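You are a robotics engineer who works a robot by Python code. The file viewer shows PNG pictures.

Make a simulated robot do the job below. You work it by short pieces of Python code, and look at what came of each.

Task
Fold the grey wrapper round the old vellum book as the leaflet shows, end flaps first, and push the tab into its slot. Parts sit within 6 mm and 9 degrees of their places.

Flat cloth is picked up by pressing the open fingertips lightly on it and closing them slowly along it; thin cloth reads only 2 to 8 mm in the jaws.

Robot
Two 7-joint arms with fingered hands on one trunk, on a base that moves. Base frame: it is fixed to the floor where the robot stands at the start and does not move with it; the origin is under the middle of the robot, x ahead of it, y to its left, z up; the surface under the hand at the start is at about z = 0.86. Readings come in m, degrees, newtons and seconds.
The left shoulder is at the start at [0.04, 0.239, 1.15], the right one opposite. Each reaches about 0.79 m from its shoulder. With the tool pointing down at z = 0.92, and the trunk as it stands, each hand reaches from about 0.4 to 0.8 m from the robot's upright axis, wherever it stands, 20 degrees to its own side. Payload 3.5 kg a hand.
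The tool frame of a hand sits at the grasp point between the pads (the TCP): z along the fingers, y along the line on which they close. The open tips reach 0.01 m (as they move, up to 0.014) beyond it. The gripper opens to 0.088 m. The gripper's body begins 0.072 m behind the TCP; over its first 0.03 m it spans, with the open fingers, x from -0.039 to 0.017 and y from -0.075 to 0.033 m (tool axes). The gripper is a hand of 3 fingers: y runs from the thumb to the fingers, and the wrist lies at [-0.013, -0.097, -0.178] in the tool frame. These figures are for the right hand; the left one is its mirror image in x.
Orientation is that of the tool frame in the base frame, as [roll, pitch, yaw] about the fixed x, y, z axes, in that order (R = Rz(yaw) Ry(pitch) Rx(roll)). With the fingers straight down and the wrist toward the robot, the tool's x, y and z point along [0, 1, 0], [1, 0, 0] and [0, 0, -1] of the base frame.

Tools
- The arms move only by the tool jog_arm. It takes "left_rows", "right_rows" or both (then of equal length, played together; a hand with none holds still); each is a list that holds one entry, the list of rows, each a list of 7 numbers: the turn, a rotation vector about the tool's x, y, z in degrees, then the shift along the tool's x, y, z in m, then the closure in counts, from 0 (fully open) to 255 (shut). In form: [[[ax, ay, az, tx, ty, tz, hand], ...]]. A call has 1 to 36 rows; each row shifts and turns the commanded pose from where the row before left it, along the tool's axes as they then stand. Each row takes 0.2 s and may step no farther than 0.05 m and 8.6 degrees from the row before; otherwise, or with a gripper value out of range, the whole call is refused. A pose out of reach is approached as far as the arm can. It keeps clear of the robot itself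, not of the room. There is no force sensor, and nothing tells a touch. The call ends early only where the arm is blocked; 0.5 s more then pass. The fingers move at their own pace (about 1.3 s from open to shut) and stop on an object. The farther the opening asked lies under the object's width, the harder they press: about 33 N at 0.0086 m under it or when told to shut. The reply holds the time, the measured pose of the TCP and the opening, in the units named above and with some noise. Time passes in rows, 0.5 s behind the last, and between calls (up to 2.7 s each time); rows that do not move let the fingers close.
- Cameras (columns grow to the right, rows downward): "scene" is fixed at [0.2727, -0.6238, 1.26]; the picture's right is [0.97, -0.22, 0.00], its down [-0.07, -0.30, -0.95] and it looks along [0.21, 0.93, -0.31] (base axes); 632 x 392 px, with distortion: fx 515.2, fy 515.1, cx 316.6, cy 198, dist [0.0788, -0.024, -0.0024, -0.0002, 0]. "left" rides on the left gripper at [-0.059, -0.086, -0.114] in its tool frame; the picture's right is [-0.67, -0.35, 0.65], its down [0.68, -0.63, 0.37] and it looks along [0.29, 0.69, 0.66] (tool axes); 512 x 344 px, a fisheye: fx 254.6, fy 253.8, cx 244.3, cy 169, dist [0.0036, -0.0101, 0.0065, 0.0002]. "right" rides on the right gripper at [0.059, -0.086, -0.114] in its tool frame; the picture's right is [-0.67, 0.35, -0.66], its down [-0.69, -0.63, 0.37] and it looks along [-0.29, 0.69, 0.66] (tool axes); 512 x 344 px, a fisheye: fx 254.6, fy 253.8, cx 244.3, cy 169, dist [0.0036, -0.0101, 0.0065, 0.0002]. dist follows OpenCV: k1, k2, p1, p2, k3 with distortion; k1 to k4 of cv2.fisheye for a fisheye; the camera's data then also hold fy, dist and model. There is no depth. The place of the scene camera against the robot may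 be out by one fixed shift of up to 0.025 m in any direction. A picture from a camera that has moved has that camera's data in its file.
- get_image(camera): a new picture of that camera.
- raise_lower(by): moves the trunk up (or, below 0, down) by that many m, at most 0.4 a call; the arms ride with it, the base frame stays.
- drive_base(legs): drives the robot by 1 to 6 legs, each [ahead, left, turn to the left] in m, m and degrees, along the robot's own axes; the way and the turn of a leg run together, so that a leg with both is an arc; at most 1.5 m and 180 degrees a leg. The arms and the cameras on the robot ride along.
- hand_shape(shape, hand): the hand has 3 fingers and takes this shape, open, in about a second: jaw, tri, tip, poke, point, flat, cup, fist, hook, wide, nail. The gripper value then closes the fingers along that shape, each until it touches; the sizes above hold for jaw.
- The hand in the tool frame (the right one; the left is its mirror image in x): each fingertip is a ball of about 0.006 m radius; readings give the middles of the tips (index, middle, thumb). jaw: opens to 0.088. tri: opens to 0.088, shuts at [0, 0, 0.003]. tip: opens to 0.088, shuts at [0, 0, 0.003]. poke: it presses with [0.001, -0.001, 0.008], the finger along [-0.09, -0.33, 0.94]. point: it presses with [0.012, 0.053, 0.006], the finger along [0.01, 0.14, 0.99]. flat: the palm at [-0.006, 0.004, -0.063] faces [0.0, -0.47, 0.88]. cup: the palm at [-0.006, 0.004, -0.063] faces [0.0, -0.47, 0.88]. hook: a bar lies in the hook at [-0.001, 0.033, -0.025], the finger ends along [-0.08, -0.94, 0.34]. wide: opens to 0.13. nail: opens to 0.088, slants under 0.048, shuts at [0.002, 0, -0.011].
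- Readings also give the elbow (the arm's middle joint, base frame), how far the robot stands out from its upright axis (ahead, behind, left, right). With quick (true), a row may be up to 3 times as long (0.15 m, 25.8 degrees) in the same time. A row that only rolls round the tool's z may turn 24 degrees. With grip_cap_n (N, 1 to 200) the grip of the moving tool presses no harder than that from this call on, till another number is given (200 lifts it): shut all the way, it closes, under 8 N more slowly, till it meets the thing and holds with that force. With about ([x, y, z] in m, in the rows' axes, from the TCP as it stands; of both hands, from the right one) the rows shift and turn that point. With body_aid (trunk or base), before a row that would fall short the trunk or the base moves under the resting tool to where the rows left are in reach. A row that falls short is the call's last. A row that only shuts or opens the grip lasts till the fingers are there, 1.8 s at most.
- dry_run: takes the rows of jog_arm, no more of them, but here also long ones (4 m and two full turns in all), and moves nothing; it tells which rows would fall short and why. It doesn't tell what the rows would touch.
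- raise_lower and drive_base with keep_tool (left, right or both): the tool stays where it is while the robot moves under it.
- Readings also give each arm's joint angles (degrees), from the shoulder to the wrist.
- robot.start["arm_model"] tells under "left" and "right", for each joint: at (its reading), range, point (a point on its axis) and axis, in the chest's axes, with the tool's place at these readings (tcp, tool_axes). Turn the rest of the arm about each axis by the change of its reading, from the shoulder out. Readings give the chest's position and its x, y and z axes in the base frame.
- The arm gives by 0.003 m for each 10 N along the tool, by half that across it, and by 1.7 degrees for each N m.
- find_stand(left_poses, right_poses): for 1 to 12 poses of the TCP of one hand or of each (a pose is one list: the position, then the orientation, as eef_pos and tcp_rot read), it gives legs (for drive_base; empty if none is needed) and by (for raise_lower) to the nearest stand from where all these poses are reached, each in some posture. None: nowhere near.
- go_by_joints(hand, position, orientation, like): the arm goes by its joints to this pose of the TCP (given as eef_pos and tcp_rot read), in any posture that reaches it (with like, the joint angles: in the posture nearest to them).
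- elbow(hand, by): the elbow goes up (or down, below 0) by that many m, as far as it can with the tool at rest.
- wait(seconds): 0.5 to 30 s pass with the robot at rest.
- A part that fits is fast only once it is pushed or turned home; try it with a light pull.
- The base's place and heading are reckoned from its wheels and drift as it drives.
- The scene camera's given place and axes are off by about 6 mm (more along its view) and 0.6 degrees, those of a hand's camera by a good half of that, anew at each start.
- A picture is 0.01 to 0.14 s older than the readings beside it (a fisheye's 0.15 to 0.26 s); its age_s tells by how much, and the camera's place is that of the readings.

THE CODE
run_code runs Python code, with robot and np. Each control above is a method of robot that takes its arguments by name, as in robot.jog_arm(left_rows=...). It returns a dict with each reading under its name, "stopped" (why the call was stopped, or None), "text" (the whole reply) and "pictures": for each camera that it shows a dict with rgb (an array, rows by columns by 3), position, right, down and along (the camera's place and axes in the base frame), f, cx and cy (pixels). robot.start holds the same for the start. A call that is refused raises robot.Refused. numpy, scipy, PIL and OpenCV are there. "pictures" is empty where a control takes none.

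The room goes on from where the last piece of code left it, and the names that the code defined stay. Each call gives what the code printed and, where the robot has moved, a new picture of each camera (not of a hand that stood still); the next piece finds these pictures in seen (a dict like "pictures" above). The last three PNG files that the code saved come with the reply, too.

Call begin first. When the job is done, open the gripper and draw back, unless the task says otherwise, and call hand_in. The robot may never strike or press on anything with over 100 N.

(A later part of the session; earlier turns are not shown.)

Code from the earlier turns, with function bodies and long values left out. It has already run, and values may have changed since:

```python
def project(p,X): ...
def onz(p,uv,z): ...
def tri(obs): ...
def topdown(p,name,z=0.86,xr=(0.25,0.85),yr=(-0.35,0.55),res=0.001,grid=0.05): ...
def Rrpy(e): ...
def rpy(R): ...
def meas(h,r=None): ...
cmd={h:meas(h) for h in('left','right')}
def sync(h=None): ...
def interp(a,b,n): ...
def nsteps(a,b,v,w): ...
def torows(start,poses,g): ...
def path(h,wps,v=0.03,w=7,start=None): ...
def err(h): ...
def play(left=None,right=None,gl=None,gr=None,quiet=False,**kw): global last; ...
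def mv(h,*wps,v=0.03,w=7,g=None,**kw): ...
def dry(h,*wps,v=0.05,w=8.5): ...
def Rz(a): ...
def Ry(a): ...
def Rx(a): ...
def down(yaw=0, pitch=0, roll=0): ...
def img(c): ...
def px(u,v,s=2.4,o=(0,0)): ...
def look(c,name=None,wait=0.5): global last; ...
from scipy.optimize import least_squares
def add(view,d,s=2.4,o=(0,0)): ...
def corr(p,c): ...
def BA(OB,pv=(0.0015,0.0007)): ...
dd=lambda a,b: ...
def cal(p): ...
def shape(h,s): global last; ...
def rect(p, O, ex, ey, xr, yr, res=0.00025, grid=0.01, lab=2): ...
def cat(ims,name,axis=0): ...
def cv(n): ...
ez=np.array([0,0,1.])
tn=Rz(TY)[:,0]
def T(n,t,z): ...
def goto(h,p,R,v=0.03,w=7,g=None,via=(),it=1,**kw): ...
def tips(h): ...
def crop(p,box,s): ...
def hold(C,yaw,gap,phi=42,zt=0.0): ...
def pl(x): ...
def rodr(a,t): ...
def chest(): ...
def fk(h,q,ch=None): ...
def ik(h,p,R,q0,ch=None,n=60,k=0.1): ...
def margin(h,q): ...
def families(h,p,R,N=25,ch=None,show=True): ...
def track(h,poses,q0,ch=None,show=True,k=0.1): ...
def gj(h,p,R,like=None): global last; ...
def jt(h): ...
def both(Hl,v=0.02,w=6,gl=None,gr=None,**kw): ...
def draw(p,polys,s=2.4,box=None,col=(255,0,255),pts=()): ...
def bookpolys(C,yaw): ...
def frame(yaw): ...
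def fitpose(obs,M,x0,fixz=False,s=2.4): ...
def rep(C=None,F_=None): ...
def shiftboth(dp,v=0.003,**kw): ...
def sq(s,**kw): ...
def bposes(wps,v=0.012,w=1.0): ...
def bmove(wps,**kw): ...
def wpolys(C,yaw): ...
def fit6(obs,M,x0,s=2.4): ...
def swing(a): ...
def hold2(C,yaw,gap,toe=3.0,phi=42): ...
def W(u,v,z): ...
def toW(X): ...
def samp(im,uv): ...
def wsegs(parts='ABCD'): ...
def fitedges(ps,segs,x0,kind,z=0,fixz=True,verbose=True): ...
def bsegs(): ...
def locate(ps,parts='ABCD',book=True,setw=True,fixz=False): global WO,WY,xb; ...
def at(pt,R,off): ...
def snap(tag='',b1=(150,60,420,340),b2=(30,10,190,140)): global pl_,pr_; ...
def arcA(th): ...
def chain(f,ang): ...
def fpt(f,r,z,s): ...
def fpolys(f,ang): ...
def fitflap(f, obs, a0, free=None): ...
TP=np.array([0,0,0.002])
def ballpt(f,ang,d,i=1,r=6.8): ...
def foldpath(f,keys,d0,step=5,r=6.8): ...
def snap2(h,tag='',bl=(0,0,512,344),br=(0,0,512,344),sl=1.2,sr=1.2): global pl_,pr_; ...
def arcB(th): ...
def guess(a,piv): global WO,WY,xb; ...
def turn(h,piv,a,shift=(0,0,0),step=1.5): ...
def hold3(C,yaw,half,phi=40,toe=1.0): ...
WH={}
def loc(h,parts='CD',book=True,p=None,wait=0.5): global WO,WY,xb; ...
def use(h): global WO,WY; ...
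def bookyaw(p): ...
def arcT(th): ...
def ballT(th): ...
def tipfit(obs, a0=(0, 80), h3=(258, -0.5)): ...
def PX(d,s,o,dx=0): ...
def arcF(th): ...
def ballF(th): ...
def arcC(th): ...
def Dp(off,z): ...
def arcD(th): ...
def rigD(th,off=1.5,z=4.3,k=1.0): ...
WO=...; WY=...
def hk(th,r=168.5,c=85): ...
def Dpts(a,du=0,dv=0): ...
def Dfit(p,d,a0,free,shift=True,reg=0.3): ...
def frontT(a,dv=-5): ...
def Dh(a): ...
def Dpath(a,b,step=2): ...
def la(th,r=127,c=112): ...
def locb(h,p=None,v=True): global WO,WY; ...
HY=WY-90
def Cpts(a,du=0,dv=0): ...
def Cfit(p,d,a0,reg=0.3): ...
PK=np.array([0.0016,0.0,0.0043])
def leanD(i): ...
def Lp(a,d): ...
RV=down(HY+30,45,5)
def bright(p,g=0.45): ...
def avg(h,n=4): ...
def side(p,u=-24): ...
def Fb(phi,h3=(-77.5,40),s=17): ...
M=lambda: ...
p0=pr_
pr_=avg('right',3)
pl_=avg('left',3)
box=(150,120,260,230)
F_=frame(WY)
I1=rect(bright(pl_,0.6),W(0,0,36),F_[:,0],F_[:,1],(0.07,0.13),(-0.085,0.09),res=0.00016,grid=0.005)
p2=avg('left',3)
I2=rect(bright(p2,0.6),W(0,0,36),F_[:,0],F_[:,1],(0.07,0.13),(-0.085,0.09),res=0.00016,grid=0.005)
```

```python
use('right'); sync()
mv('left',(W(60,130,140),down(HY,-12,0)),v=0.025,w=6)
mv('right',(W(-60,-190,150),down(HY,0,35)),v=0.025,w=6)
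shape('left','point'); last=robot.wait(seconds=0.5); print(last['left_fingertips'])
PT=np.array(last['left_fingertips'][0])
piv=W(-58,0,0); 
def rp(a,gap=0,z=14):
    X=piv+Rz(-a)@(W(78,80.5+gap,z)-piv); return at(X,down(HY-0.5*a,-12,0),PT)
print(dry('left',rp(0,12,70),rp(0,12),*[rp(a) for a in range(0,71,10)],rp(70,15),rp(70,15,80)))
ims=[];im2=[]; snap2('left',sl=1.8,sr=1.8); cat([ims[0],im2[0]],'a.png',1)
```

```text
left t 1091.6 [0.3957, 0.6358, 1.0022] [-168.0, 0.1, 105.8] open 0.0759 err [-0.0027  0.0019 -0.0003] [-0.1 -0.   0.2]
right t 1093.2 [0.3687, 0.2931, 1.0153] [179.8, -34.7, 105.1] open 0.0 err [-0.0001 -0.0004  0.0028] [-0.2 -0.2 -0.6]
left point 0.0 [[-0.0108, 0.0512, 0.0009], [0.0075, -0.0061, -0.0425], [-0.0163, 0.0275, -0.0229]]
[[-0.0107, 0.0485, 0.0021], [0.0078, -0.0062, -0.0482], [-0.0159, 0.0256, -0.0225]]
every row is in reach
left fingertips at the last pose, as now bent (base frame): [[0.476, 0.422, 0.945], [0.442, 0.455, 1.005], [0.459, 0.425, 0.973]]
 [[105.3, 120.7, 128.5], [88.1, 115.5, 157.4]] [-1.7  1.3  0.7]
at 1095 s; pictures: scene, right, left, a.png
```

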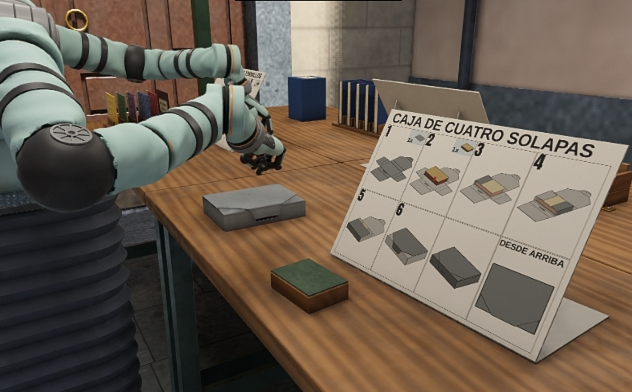

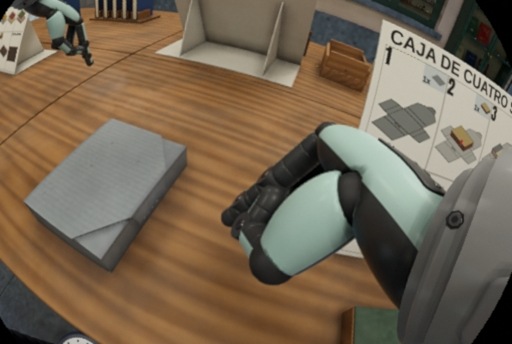

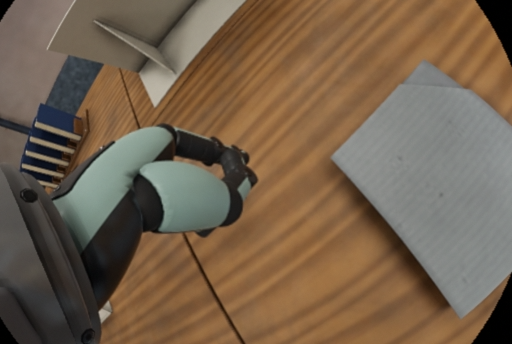

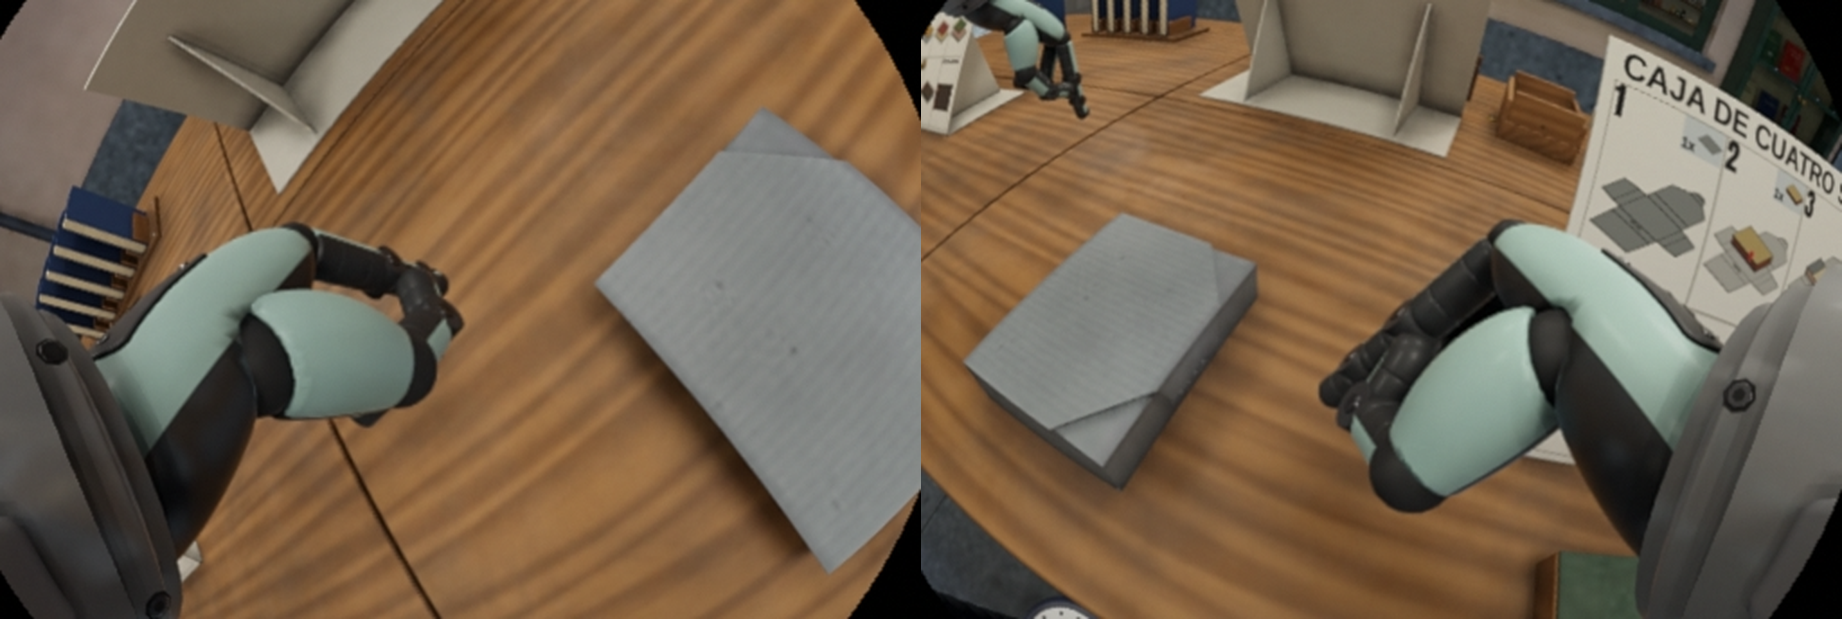

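```python
def rp(a,gap=0,z=13,roll=-30,k=1.0):
    X=piv+Rz(-a)@(W(78,80.5+gap,z)-piv); return at(X,down(HY-k*a,0,roll),PT)
print(dry('left',rp(0,14,70),rp(0,14),*[rp(a) for a in range(0,71,10)],rp(70,15),rp(70,15,80)))
```

```text
left hand would fall short: row 18, 19, 20, 21, 22 (row 18: the arm is stretched; short by 0.007 m and 3.0 degrees; the last pose is in reach with the trunk moved by -0.2 m; with body_aid the robot looks for a place from which the rows are in reach)
left fingertips at the last pose, as now bent (base frame): [[0.476, 0.423, 0.945], [0.478, 0.492, 0.979], [0.47, 0.446, 0.968]]
at 1095 s; pictures: scene
```

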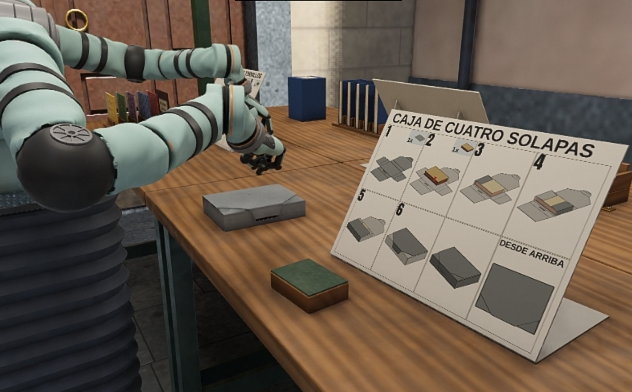

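```python
def rp(a,gap=0,z=13,roll=-25,pitch=10):
    X=piv+Rz(-a)@(W(78,80.5+gap,z)-piv); return at(X,down(HY-a,pitch,roll),PT)
for kw in (dict(roll=-25,pitch=12),dict(roll=-22,pitch=20)):
    print(kw,dry('left',rp(0,14,70,**kw),rp(0,14,**kw),*[rp(a,**kw) for a in range(0,71,10)],rp(70,12,**kw),rp(70,12,70,**kw)))
    p,R=rp(0,**kw); print([toW(p+R@np.array(x)).tolist() for x in last['left_fingertips']],'body',toW(p+R@np.array([.039,-.075,-.072])),toW(p+R@np.array([-.017,-.044,-.03])))
```

```text
{'roll': -25, 'pitch': 12} left hand would fall short: row 22, 23 (row 22: the arm is stretched; short by 0.01 m and 5.0 degrees; another posture of the arm reaches the last pose; with body_aid the robot looks for a place from which the rows are in reach)
left fingertips at the last pose, as now bent (base frame): [[0.474, 0.421, 0.935], [0.463, 0.492, 0.961], [0.461, 0.445, 0.954]]
[[78.0, 80.5, 13.0], [14.0, 113.3, 39.5], [50.5, 83.9, 32.7]] body [-58.2 145.3  34.4] [-19.2  79.9  26.7]
{'roll': -22, 'pitch': 20} left hand would fall short: row 23 (row 23: the arm is stretched; short by 0.01 m and 0.0 degrees; another posture of the arm reaches the last pose; with body_aid the robot looks for a place from which the rows are in reach)
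left fingertips at the last pose, as now bent (base frame): [[0.474, 0.421, 0.935], [0.457, 0.493, 0.953], [0.458, 0.446, 0.95]]
[[78.0, 80.5, 13.0], [9.4, 108.4, 32.5], [48.1, 81.4, 29.1]] body [-63.4 136.8  19.8] [-19.9  74.1  14. ]
at 1095 s; pictures: scene
```

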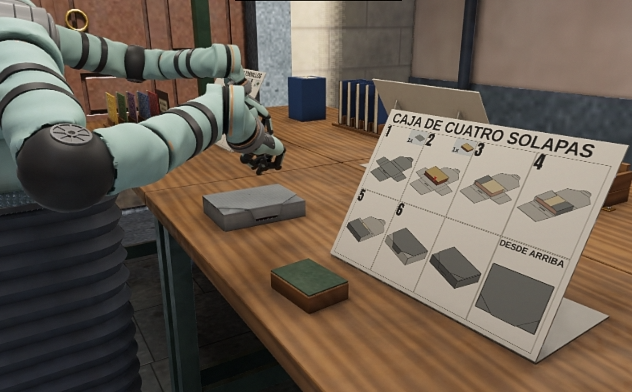

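```python
use('right'); kw=dict(roll=-27,pitch=10); ims=[];im2=[]
goto('left',*rp(0,14,**kw),via=[rp(0,18,70,**kw)],v=0.015); snap2('left')
mv('left',rp(0,0,**kw),v=0.003,quiet=True); mv('left',*[rp(a,**kw) for a in range(1,11)],v=0.003); snap2('left')
mv('left',*[rp(a,**kw) for a in range(12,31,2)],v=0.005); snap2('left')
cat(ims,'a.png',1); cat(im2,'b.png',1)
```

```text
left t 1098.2 [0.378, 0.5982, 0.8659] [169.9, 27.6, 105.7] open 0.0 err [0.0009 0.0001 0.0009] [-0.6 -0.2  0.2]
 [[78.9, 94.6, 14.1], [51.8, 99.7, 34.0]] [ 0.9 -0.1  0.9]
left t 1102.0 [0.4008, 0.5732, 0.8646] [169.8, 27.3, 95.9] open 0.0 err [ 0.0022  0.0009 -0.0004] [-0.3 -0.2  0.4]
 [[95.5, 57.3, 15.7], [66.5, 65.8, 32.8]] [ 2.4  0.3 -0.4]
left t 1104.5 [0.4284, 0.5403, 0.8654] [169.9, 27.2, 76.2] open 0.0 err [0.0019 0.0007 0.0004] [-0.2 -0.   0.7]
 [[106.2, 1.1, 16.8], [81.3, 20.0, 33.5]] [2.  0.2 0.4]
at 1104 s; pictures: scene, left, a.png, b.png
```

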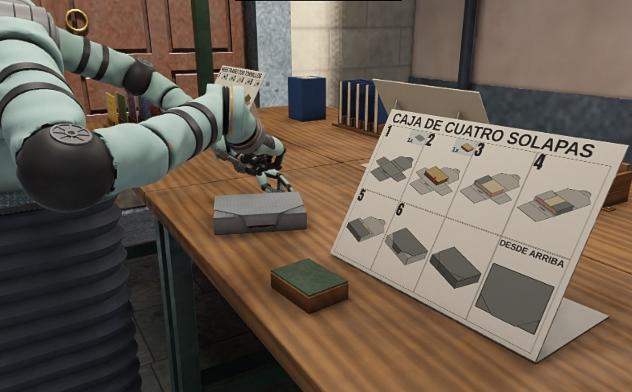

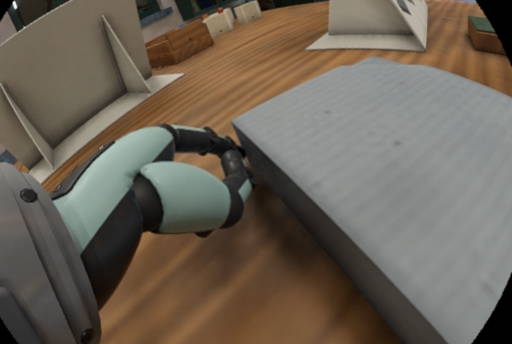

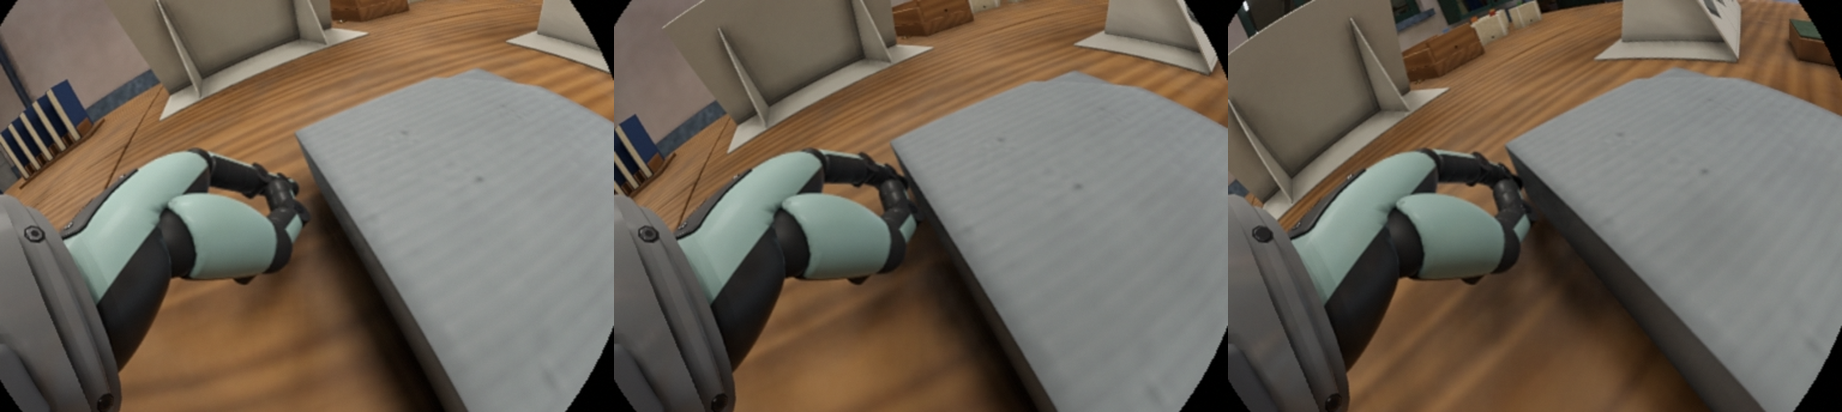

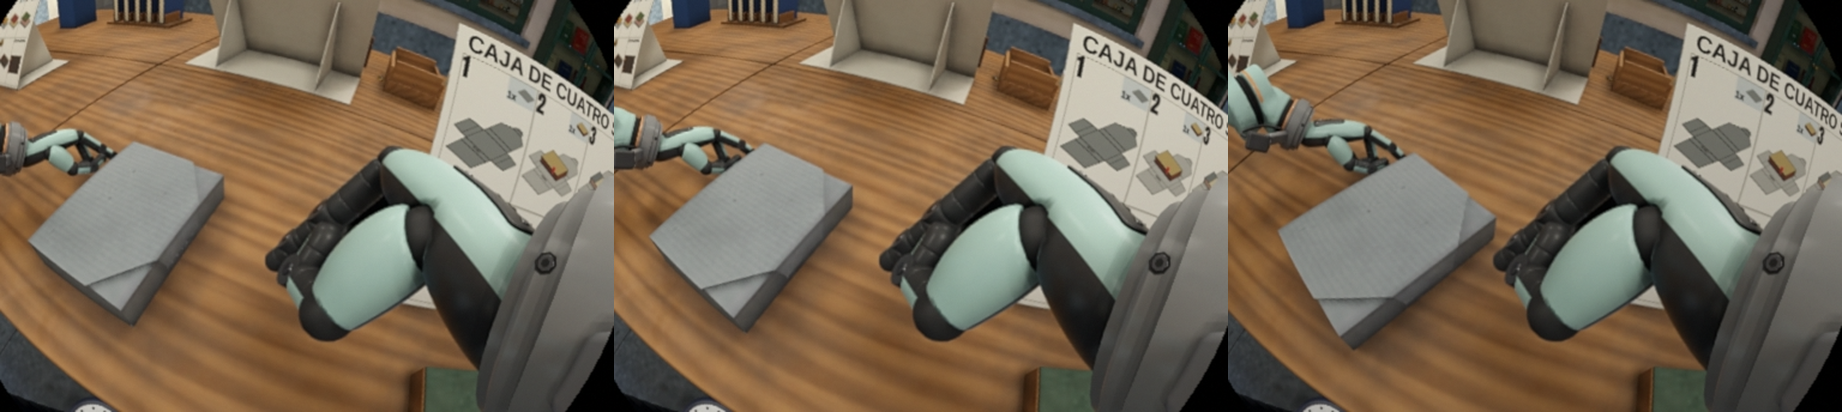

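```python
CM={'Dn':(-98.7,73.6,39.6),'Df':(98.7,73.6,39.6),'Cf':(98.7,-73.2,37),'Cn':(-98.7,-73.2,37)}
def Pfit(p,d):
    def f(x): return np.concatenate([project(p,np.r_[x[:2],0.8625]+frame(x[2])@np.array(CM[k])/1000)[0]-np.array(d[k]) for k in d])
    r=least_squares(f,[WO[0],WO[1],WY-20],x_scale=[.001,.001,.3]); print(r.x.round(4),'rms',np.sqrt(np.mean(r.fun**2)).round(2)); return r.x
x=Pfit(pr_,PX({'Dn':(1279,232),'Df':(1416,154),'Cf':(1495,216),'Cn':(1345,337)},1.2,(0,0),dx=1228))
print('finger in parcel frame',((tips('left')[0]-np.r_[x[:2],0.8625])@frame(x[2])*1000).round(1),'n',x[:2]@tn[:2])
```

```text
[ 0.3836  0.45   87.4394] rms 1.14
finger in parcel frame [90.6 76.4 16.8] n 0.5006478492665386
at 1104 s; pictures: none, as the robot has not moved
```

```python
WH['right']=(np.r_[x[:2],0.8625],x[2]); use('right'); Y0=WY
def PW(a,u,v,z,adv=0): return WO+Rz(WY-a)[:,0]*adv/1000+frame(WY-a)@np.array([u,v,z])/1000
def lp(a,gap=0,z=14): return at(PW(a,72,80.5+gap,z),down(WY-90-a*0.85,10,-30),PT)
RQ=down(60,38,0)
def rq(a,gap=0,z=14): return at(PW(a,-75,-80-gap,z),RQ,PK)
print(dry('left',lp(0,8),*[lp(a) for a in range(0,51,10)],lp(50,10)))
print(dry('right',rq(0,25,80),rq(0,12),*[rq(a) for a in range(0,51,10)],rq(50,10),at(PW(50,0,-92,16),RQ,PK),at(PW(50,0,25,16),RQ,PK)))
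p,R=rq(0,25,14); print('wrist',p+R@np.array([-.013,-.097,-.178]),'riser',T(0.43,-0.024,0.89))
```

```text
left hand would fall short: row 8, 9 (row 8: the arm is stretched; short by 0.015 m and 9.0 degrees; the last pose is in reach with the trunk moved by -0.15 m; with body_aid the robot looks for a place from which the rows are in reach)
left fingertips at the last pose, as now bent (base frame): [[0.505, 0.447, 0.88], [0.482, 0.519, 0.902], [0.486, 0.473, 0.897]]
every row is in reach
right fingertips at the last pose, as now bent (base frame): [[0.404, 0.463, 0.881], [0.398, 0.435, 0.912], [0.389, 0.444, 0.908]]
wrist [0.22232289 0.17777173 0.9604352 ] riser [0.41750032 0.10568577 0.89      ]
at 1104 s; pictures: scene
```

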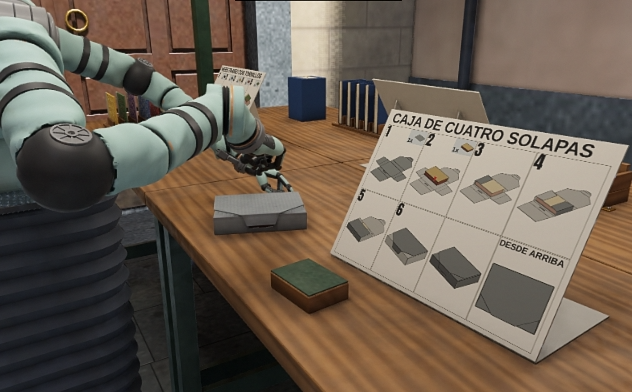

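```python
ims=[];im2=[]; sync()
p,R=cmd['left']; mv('left',(p+frame(WY)[:,1]*0.009,R),lp(0,8),v=0.006,w=4)
goto('right',*rq(0,10),via=[rq(0,35,90),rq(0,20,30)],v=0.02,w=6); snap2('left')
play(left=interp(cmd['left'],lp(0),4)+[lp(a) for a in np.arange(1,20.1,1.5)],right=interp(cmd['right'],rq(0),4)+[rq(a) for a in np.arange(1,20.1,1.5)]); snap2('left')
play(left=[lp(a) for a in np.arange(20.5,40.1,1.5)],right=[rq(a) for a in np.arange(20.5,40.1,1.5)]); snap2('left')
cat(ims,'a.png',1); cat(im2,'b.png',1)
```

```text
left t 1106.1 [0.4136, 0.543, 0.8666] [169.9, 30.0, 87.1] open 0.0806 err [ 0.0019 -0.0004  0.001 ] [-0.  -0.1 -0.3]
right t 1110.2 [0.304, 0.3616, 0.8798] [141.8, 0.2, 150.2] open 0.0 err [-0.0007  0.0012 -0.0001] [ 0.1 -0.3  0.2]
 [[76.1, 90.7, 16.9], [45.8, 95.3, 34.3]] [0.9 0.9 0.5]
left t 1114.0 [0.4359, 0.5205, 0.8652] [169.4, 30.2, 70.7] open 0.0806 err [-0.0006  0.0009 -0.0004] [-0.4 -0.4 -0.3]
right t 1114.0 [0.2843, 0.3994, 0.8812] [141.8, 0.2, 150.2] open 0.0 err [-0.0002 -0.0007  0.0013] [ 0.1 -0.3  0.2]
 [[97.5, 53.3, 17.1], [69.1, 66.9, 33.5]] [-0.6  0.9 -0.4]
left t 1117.2 [0.454, 0.4942, 0.8668] [169.9, 30.0, 53.1] open 0.0806 err [-0.0021  0.      0.0012] [-0.1 -0.1 -0.3]
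right t 1117.2 [0.2714, 0.4387, 0.8805] [141.8, 0.2, 150.2] open 0.0 err [-0.0029 -0.      0.0006] [ 0.1 -0.3  0.2]
 [[108.6, 13.8, 18.3], [87.2, 36.9, 34.7]] [-2.1 -0.1  1.2]
at 1117 s; pictures: scene, right, left, a.png, b.png
```

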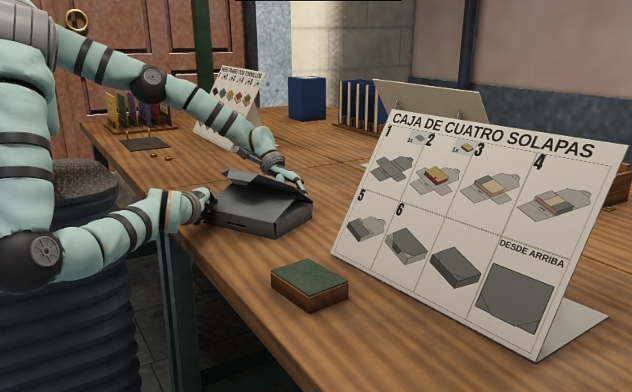

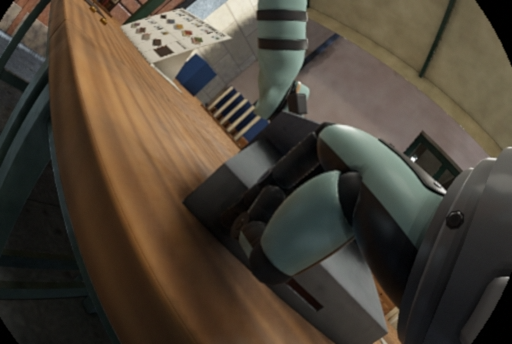

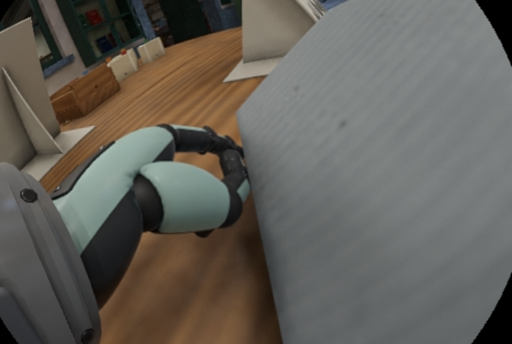

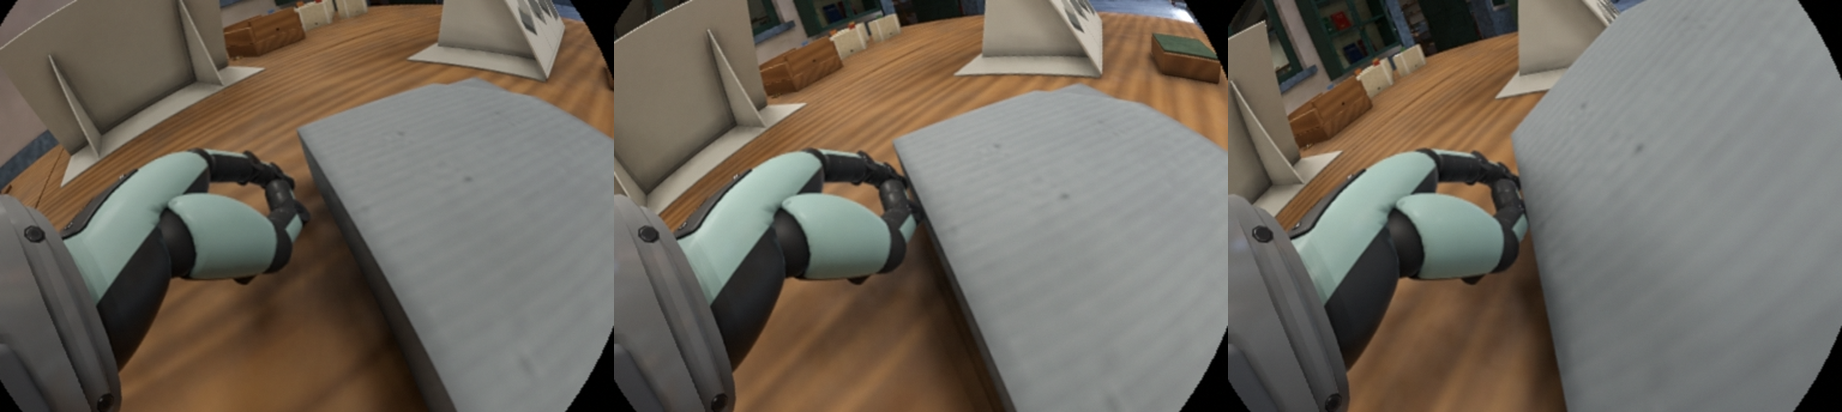

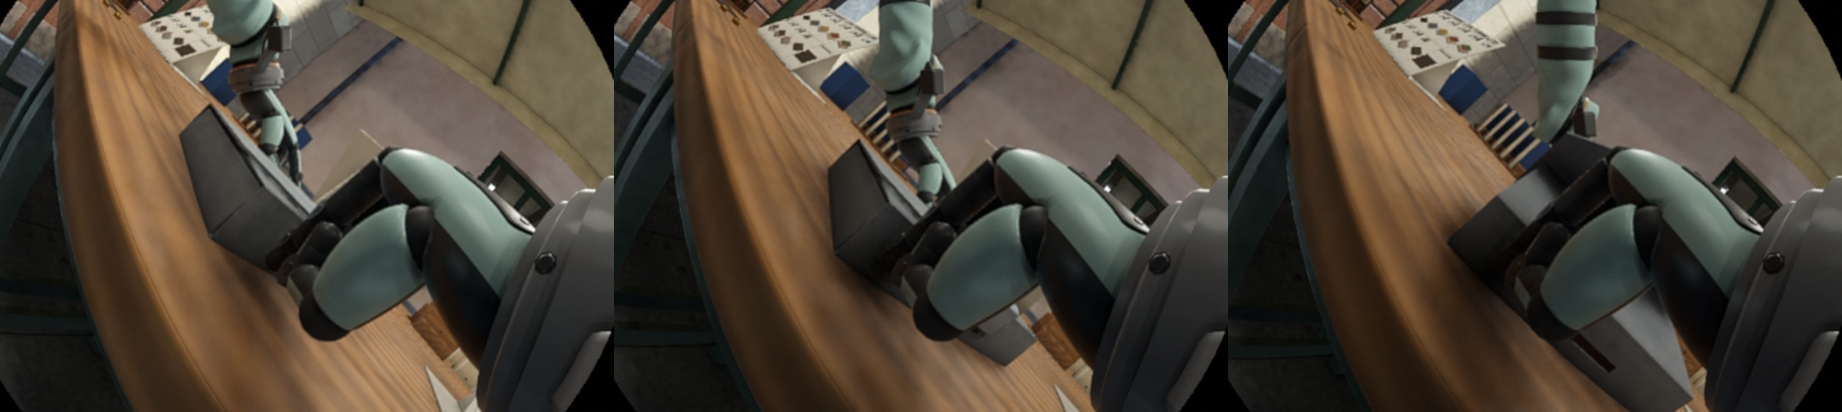

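```python
sync('left'); p,R=cmd['left']; vv=Rz(Y0-40)[:,0]
mv('left',(p+vv*0.008+Rz(Y0+50)[:,0]*0.01,R),(p+vv*0.012+Rz(Y0+50)[:,0]*0.06+ez*0.05,down(-25,10,-30)),v=0.01,w=4)
mv('left',(np.array([0.36,0.62,1.04]),down(-10,0,-30)),v=0.025,w=6)
shape('left','tip')
pl_=avg('left',2); ps_=look('scene',wait=0)
cat([crop(bright(pl_,0.7),(200,60,512,344),3.2),crop(bright(ps_,0.7),(190,150,330,250),908/100).resize((1271,908))],'a.png',1)
```

```text
left t 1119.7 [0.4185, 0.545, 0.9163] [169.9, 29.8, 64.7] open 0.0806 err [ 0.0006  0.0014 -0.0005] [ 0.1 -0.2 -0.3]
left t 1122.2 [0.361, 0.6197, 1.0394] [179.9, 29.9, 79.9] open 0.0806 err [ 0.001  -0.0003 -0.0006] [ 0.1 -0.1 -0.1]
left tip 0.084 [[-0.0001, 0.0489, 0.0019], [0.0075, -0.004, -0.04], [-0.001, -0.0461, 0.0018]]
at 1123 s; pictures: scene, left
```

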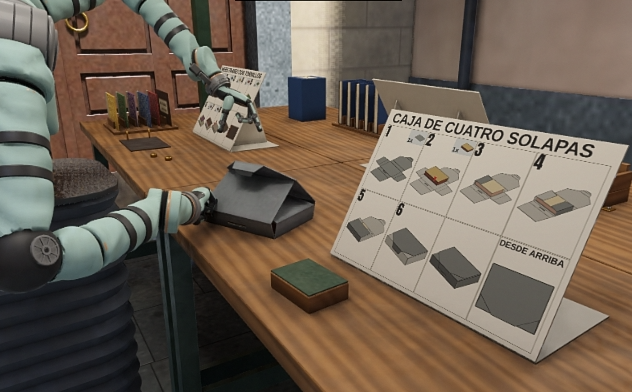

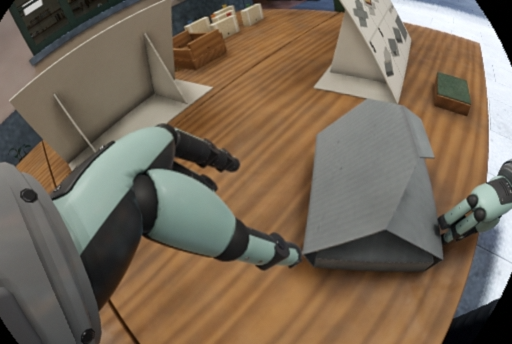

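```python
crop(bright(pl_,0.7),(280,85,480,290),4.5).save('a.png')
crop(bright(ps_,0.7),(190,150,330,250),7).save('b.png')
print(pl_['position'],tips('right')[0])
```

```text
[0.28212691 0.64018548 1.16843334] [0.27418516 0.44242831 0.88034646]
at 1123 s; pictures: a.png, b.png
```

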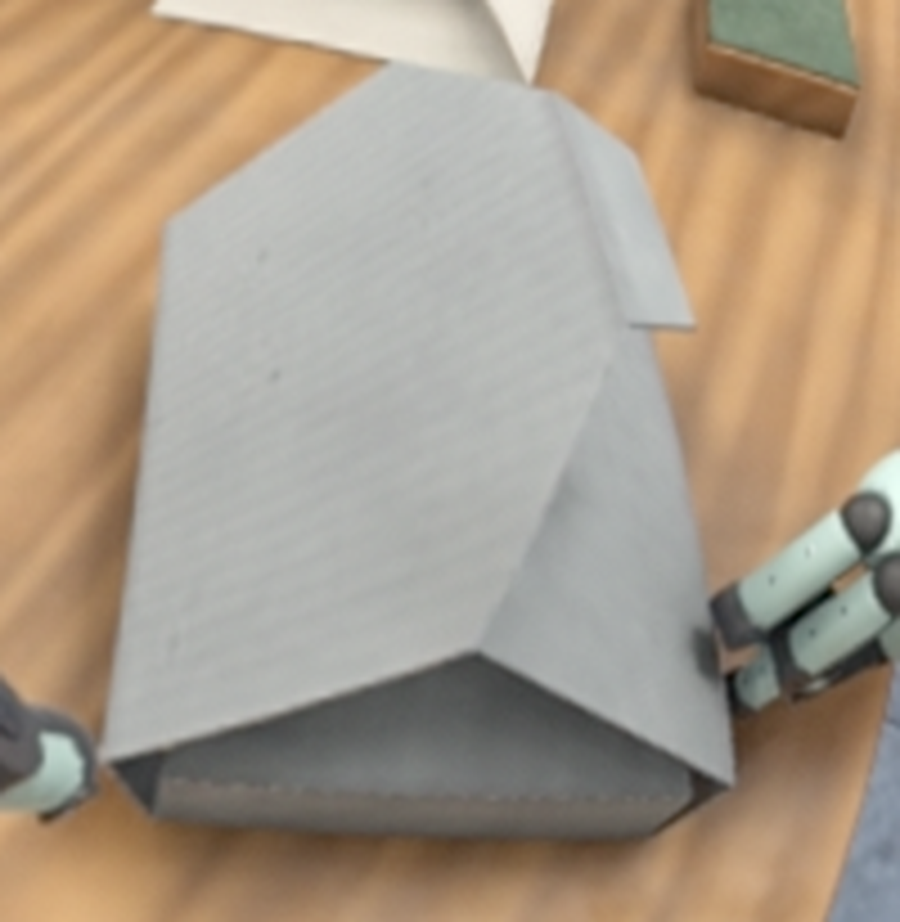

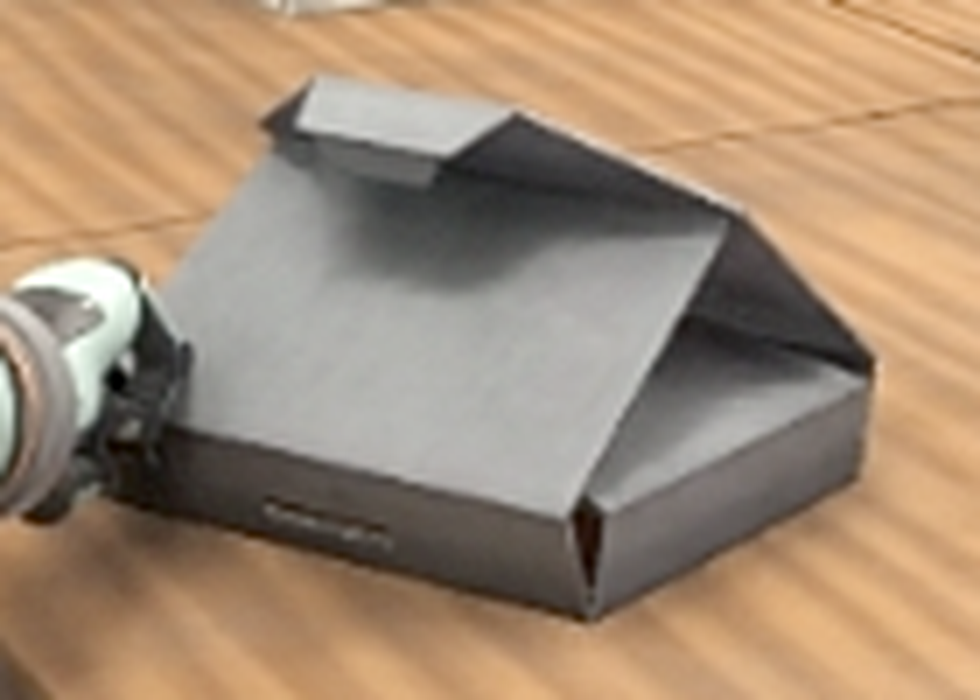

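```python
def Gfit(p,dD,dC,x0):
    global WO,WY
    def f(x):
        global WO,WY
        WO=np.r_[x[:2],0.8625]; WY=x[2]; oD=Dpts([x[3],x[4],x[5],90]); oC=Cpts([x[6],x[7]])
        return np.r_[np.concatenate([project(p,oD[k])[0]-np.array(dD[k]) for k in dD]+[project(p,oC[k])[0]-np.array(dC[k]) for k in dC]),(x[3:]-np.array(x0[3:]))*0.01]
    r=least_squares(f,np.array(x0,float),x_scale=[.001,.001,.3,1,1,1,1,1]); f(r.x); print(r.x.round(4),'rms',np.sqrt(np.mean(r.fun[:-5]**2)).round(2)); return r.x
dD=PX({'h2-':(103,757),'h2+':(167,225),'s-':(478,650),'s+':(392,63),'h3+':(545,92),'h3-':(622,325),'h4+':(637,157),'h4-':(697,327),'h1-':(152,820)},4.5,(280,85))
dC=PX({'h1-':(655,835),'h2-':(735,785)},4.5,(280,85))
xg=Gfit(pl_,dD,dC,[0.384,0.45,47,75,68,65,78,68])
WH['left']=(WO.copy(),WY); WH['right']=(WO.copy(),WY)
print(chain('D',[*xg[3:6],90]).round(1).tolist(),'right tip',toW(tips('right')).tolist())
draw(bright(pl_,0.7),fpolys('D',[*xg[3:6],90])+fpolys('C',(xg[6],148-xg[6])),s=4.5,box=(280,85,480,290)).save('a.png')
```

```text
[ 0.3844  0.4518 44.5694 72.4753 65.2101 65.5426 75.0921 68.    ] rms 0.58
[[73.0, -1.0], [85.0, 37.1], [-24.0, 136.4], [-47.3, 126.5], [-42.1, 114.5]] right tip [[-70.7, -85.1, 17.8], [-54.0, -112.5, 47.5], [-66.2, -112.0, 43.6]]
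at 1123 s; pictures: a.png
```

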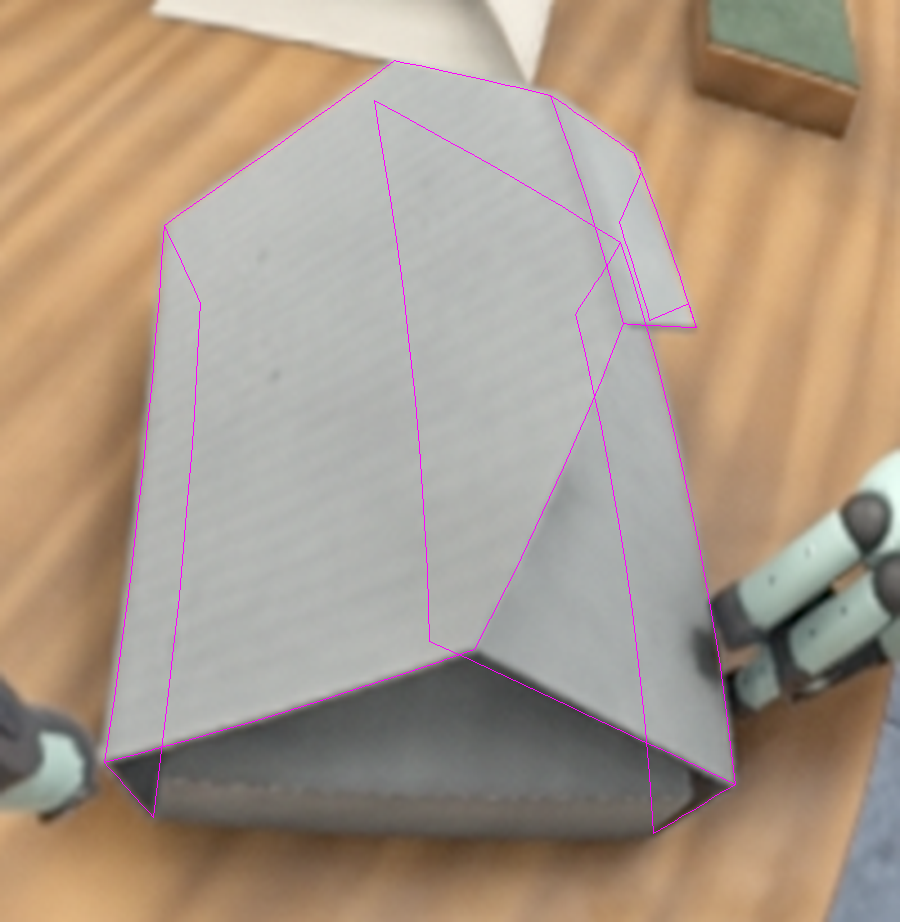

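```python
use('right'); sync('right'); ims=[];im2=[]
RQ=down(WY+8,30,0)
fp3=foldpath('C',[(75,73),(90,90)],21,step=3); b=ballpt('C',(75,73),21,r=14)
wp=[at(W(-73,-98,22),RQ,PK),at(W(-78,-98,66),RQ,PK),at(W(-78,-b[0],b[1]),RQ,PK)]
print(dry('right',*wp,at(W(-78,-54,39),RQ,PK),at(W(-78,-100,60),RQ,PK),at(W(0,-110,30),RQ,PK),at(W(0,-78,19),RQ,PK),at(W(0,25,19),RQ,PK)))
mv('right',*wp[:2],v=0.012,w=4); goto('right',*wp[2],v=0.008); snap2('right',bl=(280,85,480,290),sl=3,sr=615/344)
mv('right',*[at(W(-78,-r,z),RQ,PK) for r,z in fp3],at(W(-78,-54,39.5),RQ,PK),v=0.002); last=robot.wait(seconds=1); snap2('right',bl=(280,85,480,290),sl=3,sr=615/344)
cat(ims,'a.png',1); cat(im2,'b.png',1)
```

```text
every row is in reach
right fingertips at the last pose, as now bent (base frame): [[0.403, 0.471, 0.882], [0.395, 0.445, 0.917], [0.387, 0.455, 0.912]]
right t 1125.4 [0.2611, 0.4367, 0.9334] [150.2, -0.2, 142.5] open 0.0 err [0.0013 0.0008 0.0012] [-0.   0.3 -0.1]
right t 1127.4 [0.2777, 0.4543, 0.9231] [149.9, 0.2, 142.8] open 0.0 err [-0.0008  0.     -0.0013] [-0.  -0.2  0.2]
 [[-78.5, -71.7, 59.2], [-77.8, -94.1, 88.6]] [-0.6 -0.6 -1.3]
right t 1131.0 [0.291, 0.4675, 0.906] [150.0, 0.1, 142.8] open 0.0 err [-0.0002  0.0007  0.0003] [-0.1 -0.1  0.2]
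 [[-79.1, -52.4, 42.0], [-77.7, -75.0, 71.4]] [-0.5  0.6  0.2]
at 1132 s; pictures: scene, right, left, a.png, b.png
```

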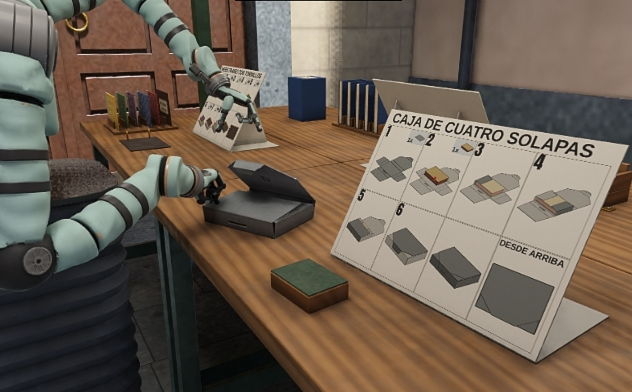

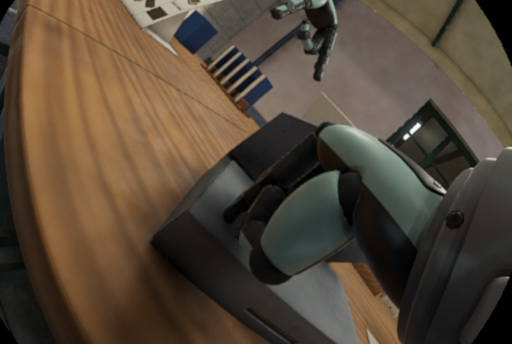

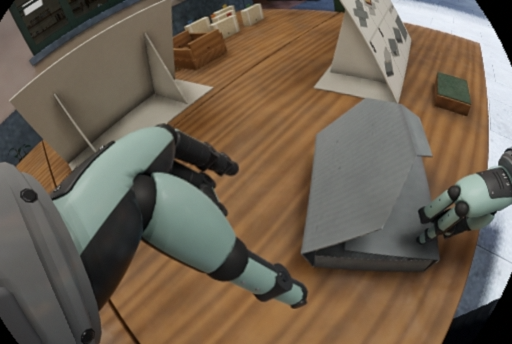

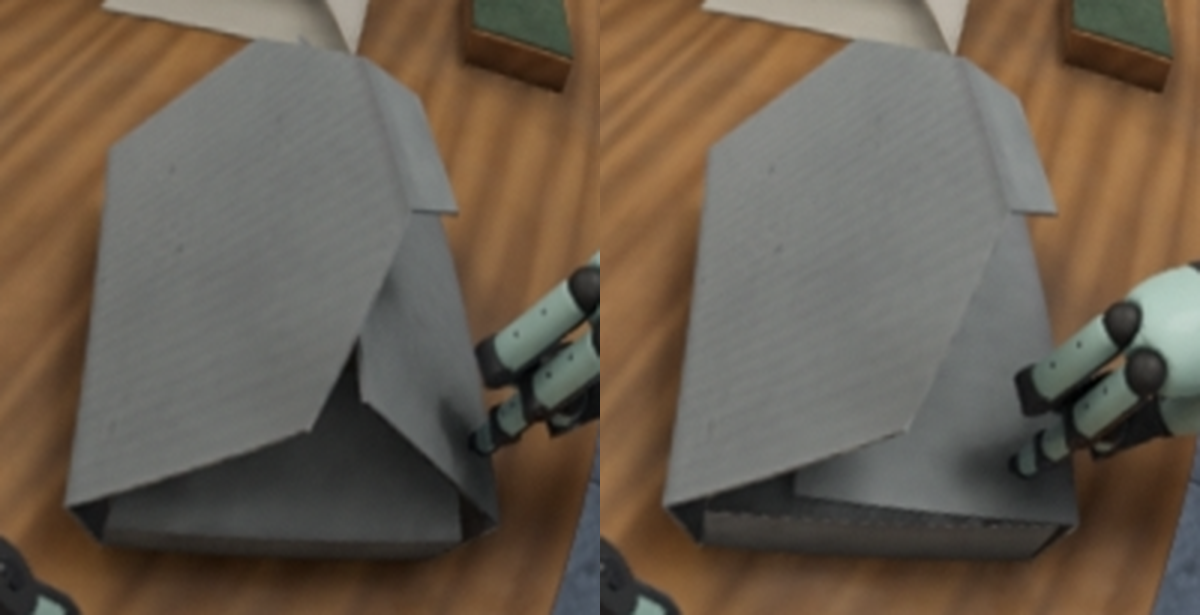

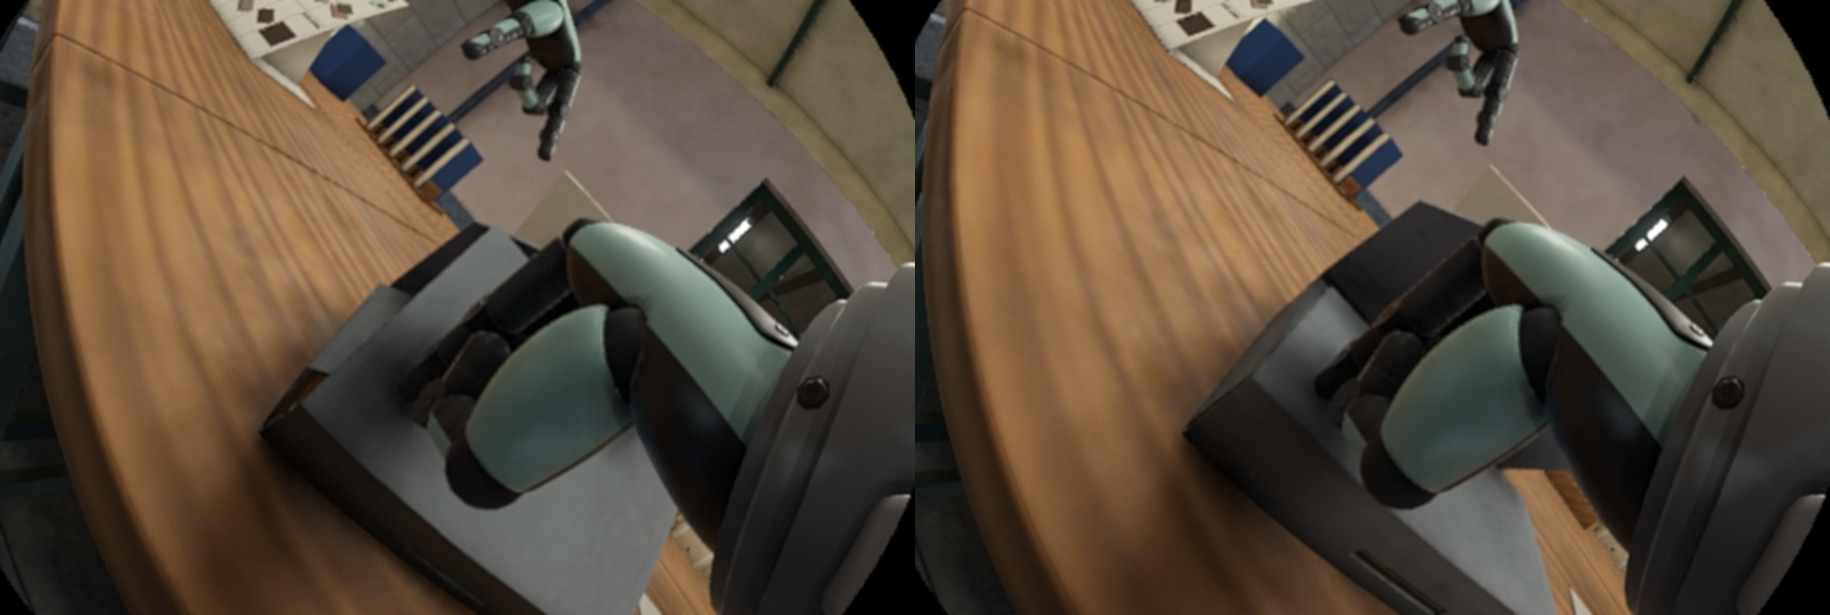

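```python
use('right')
mv('right',at(W(-78,-53.5,37),RQ,PK),v=0.002); last=robot.wait(seconds=1); print(toW(tips('right'))[0],(err('right')[0]@frame(WY)*1000).round(1))
pl_=avg('left',2); ps_=cal(look('scene',wait=0))
MA=lambda: fpolys('C',(90,90))+fpolys('A',(90,90))+fpolys('B',(90,90))
box=(290,200,460,290); cat([draw(bright(pl_,0.7),MA(),s=6,box=box),crop(bright(pl_,0.7),box,6)],'a.png',0)
box=(195,155,325,245); crop(bright(ps_,0.7),box,8).save('b.png')
```

```text
right t 1132.9 [0.2904, 0.4672, 0.9044] [150.0, 0.1, 142.8] open 0.0 err [-0.0011  0.0001  0.0012] [-0.1 -0.1  0.2]
[-78.4 -52.8  40.1] [-1.  -1.   1.1]
at 1134 s; pictures: scene, a.png, b.png
```

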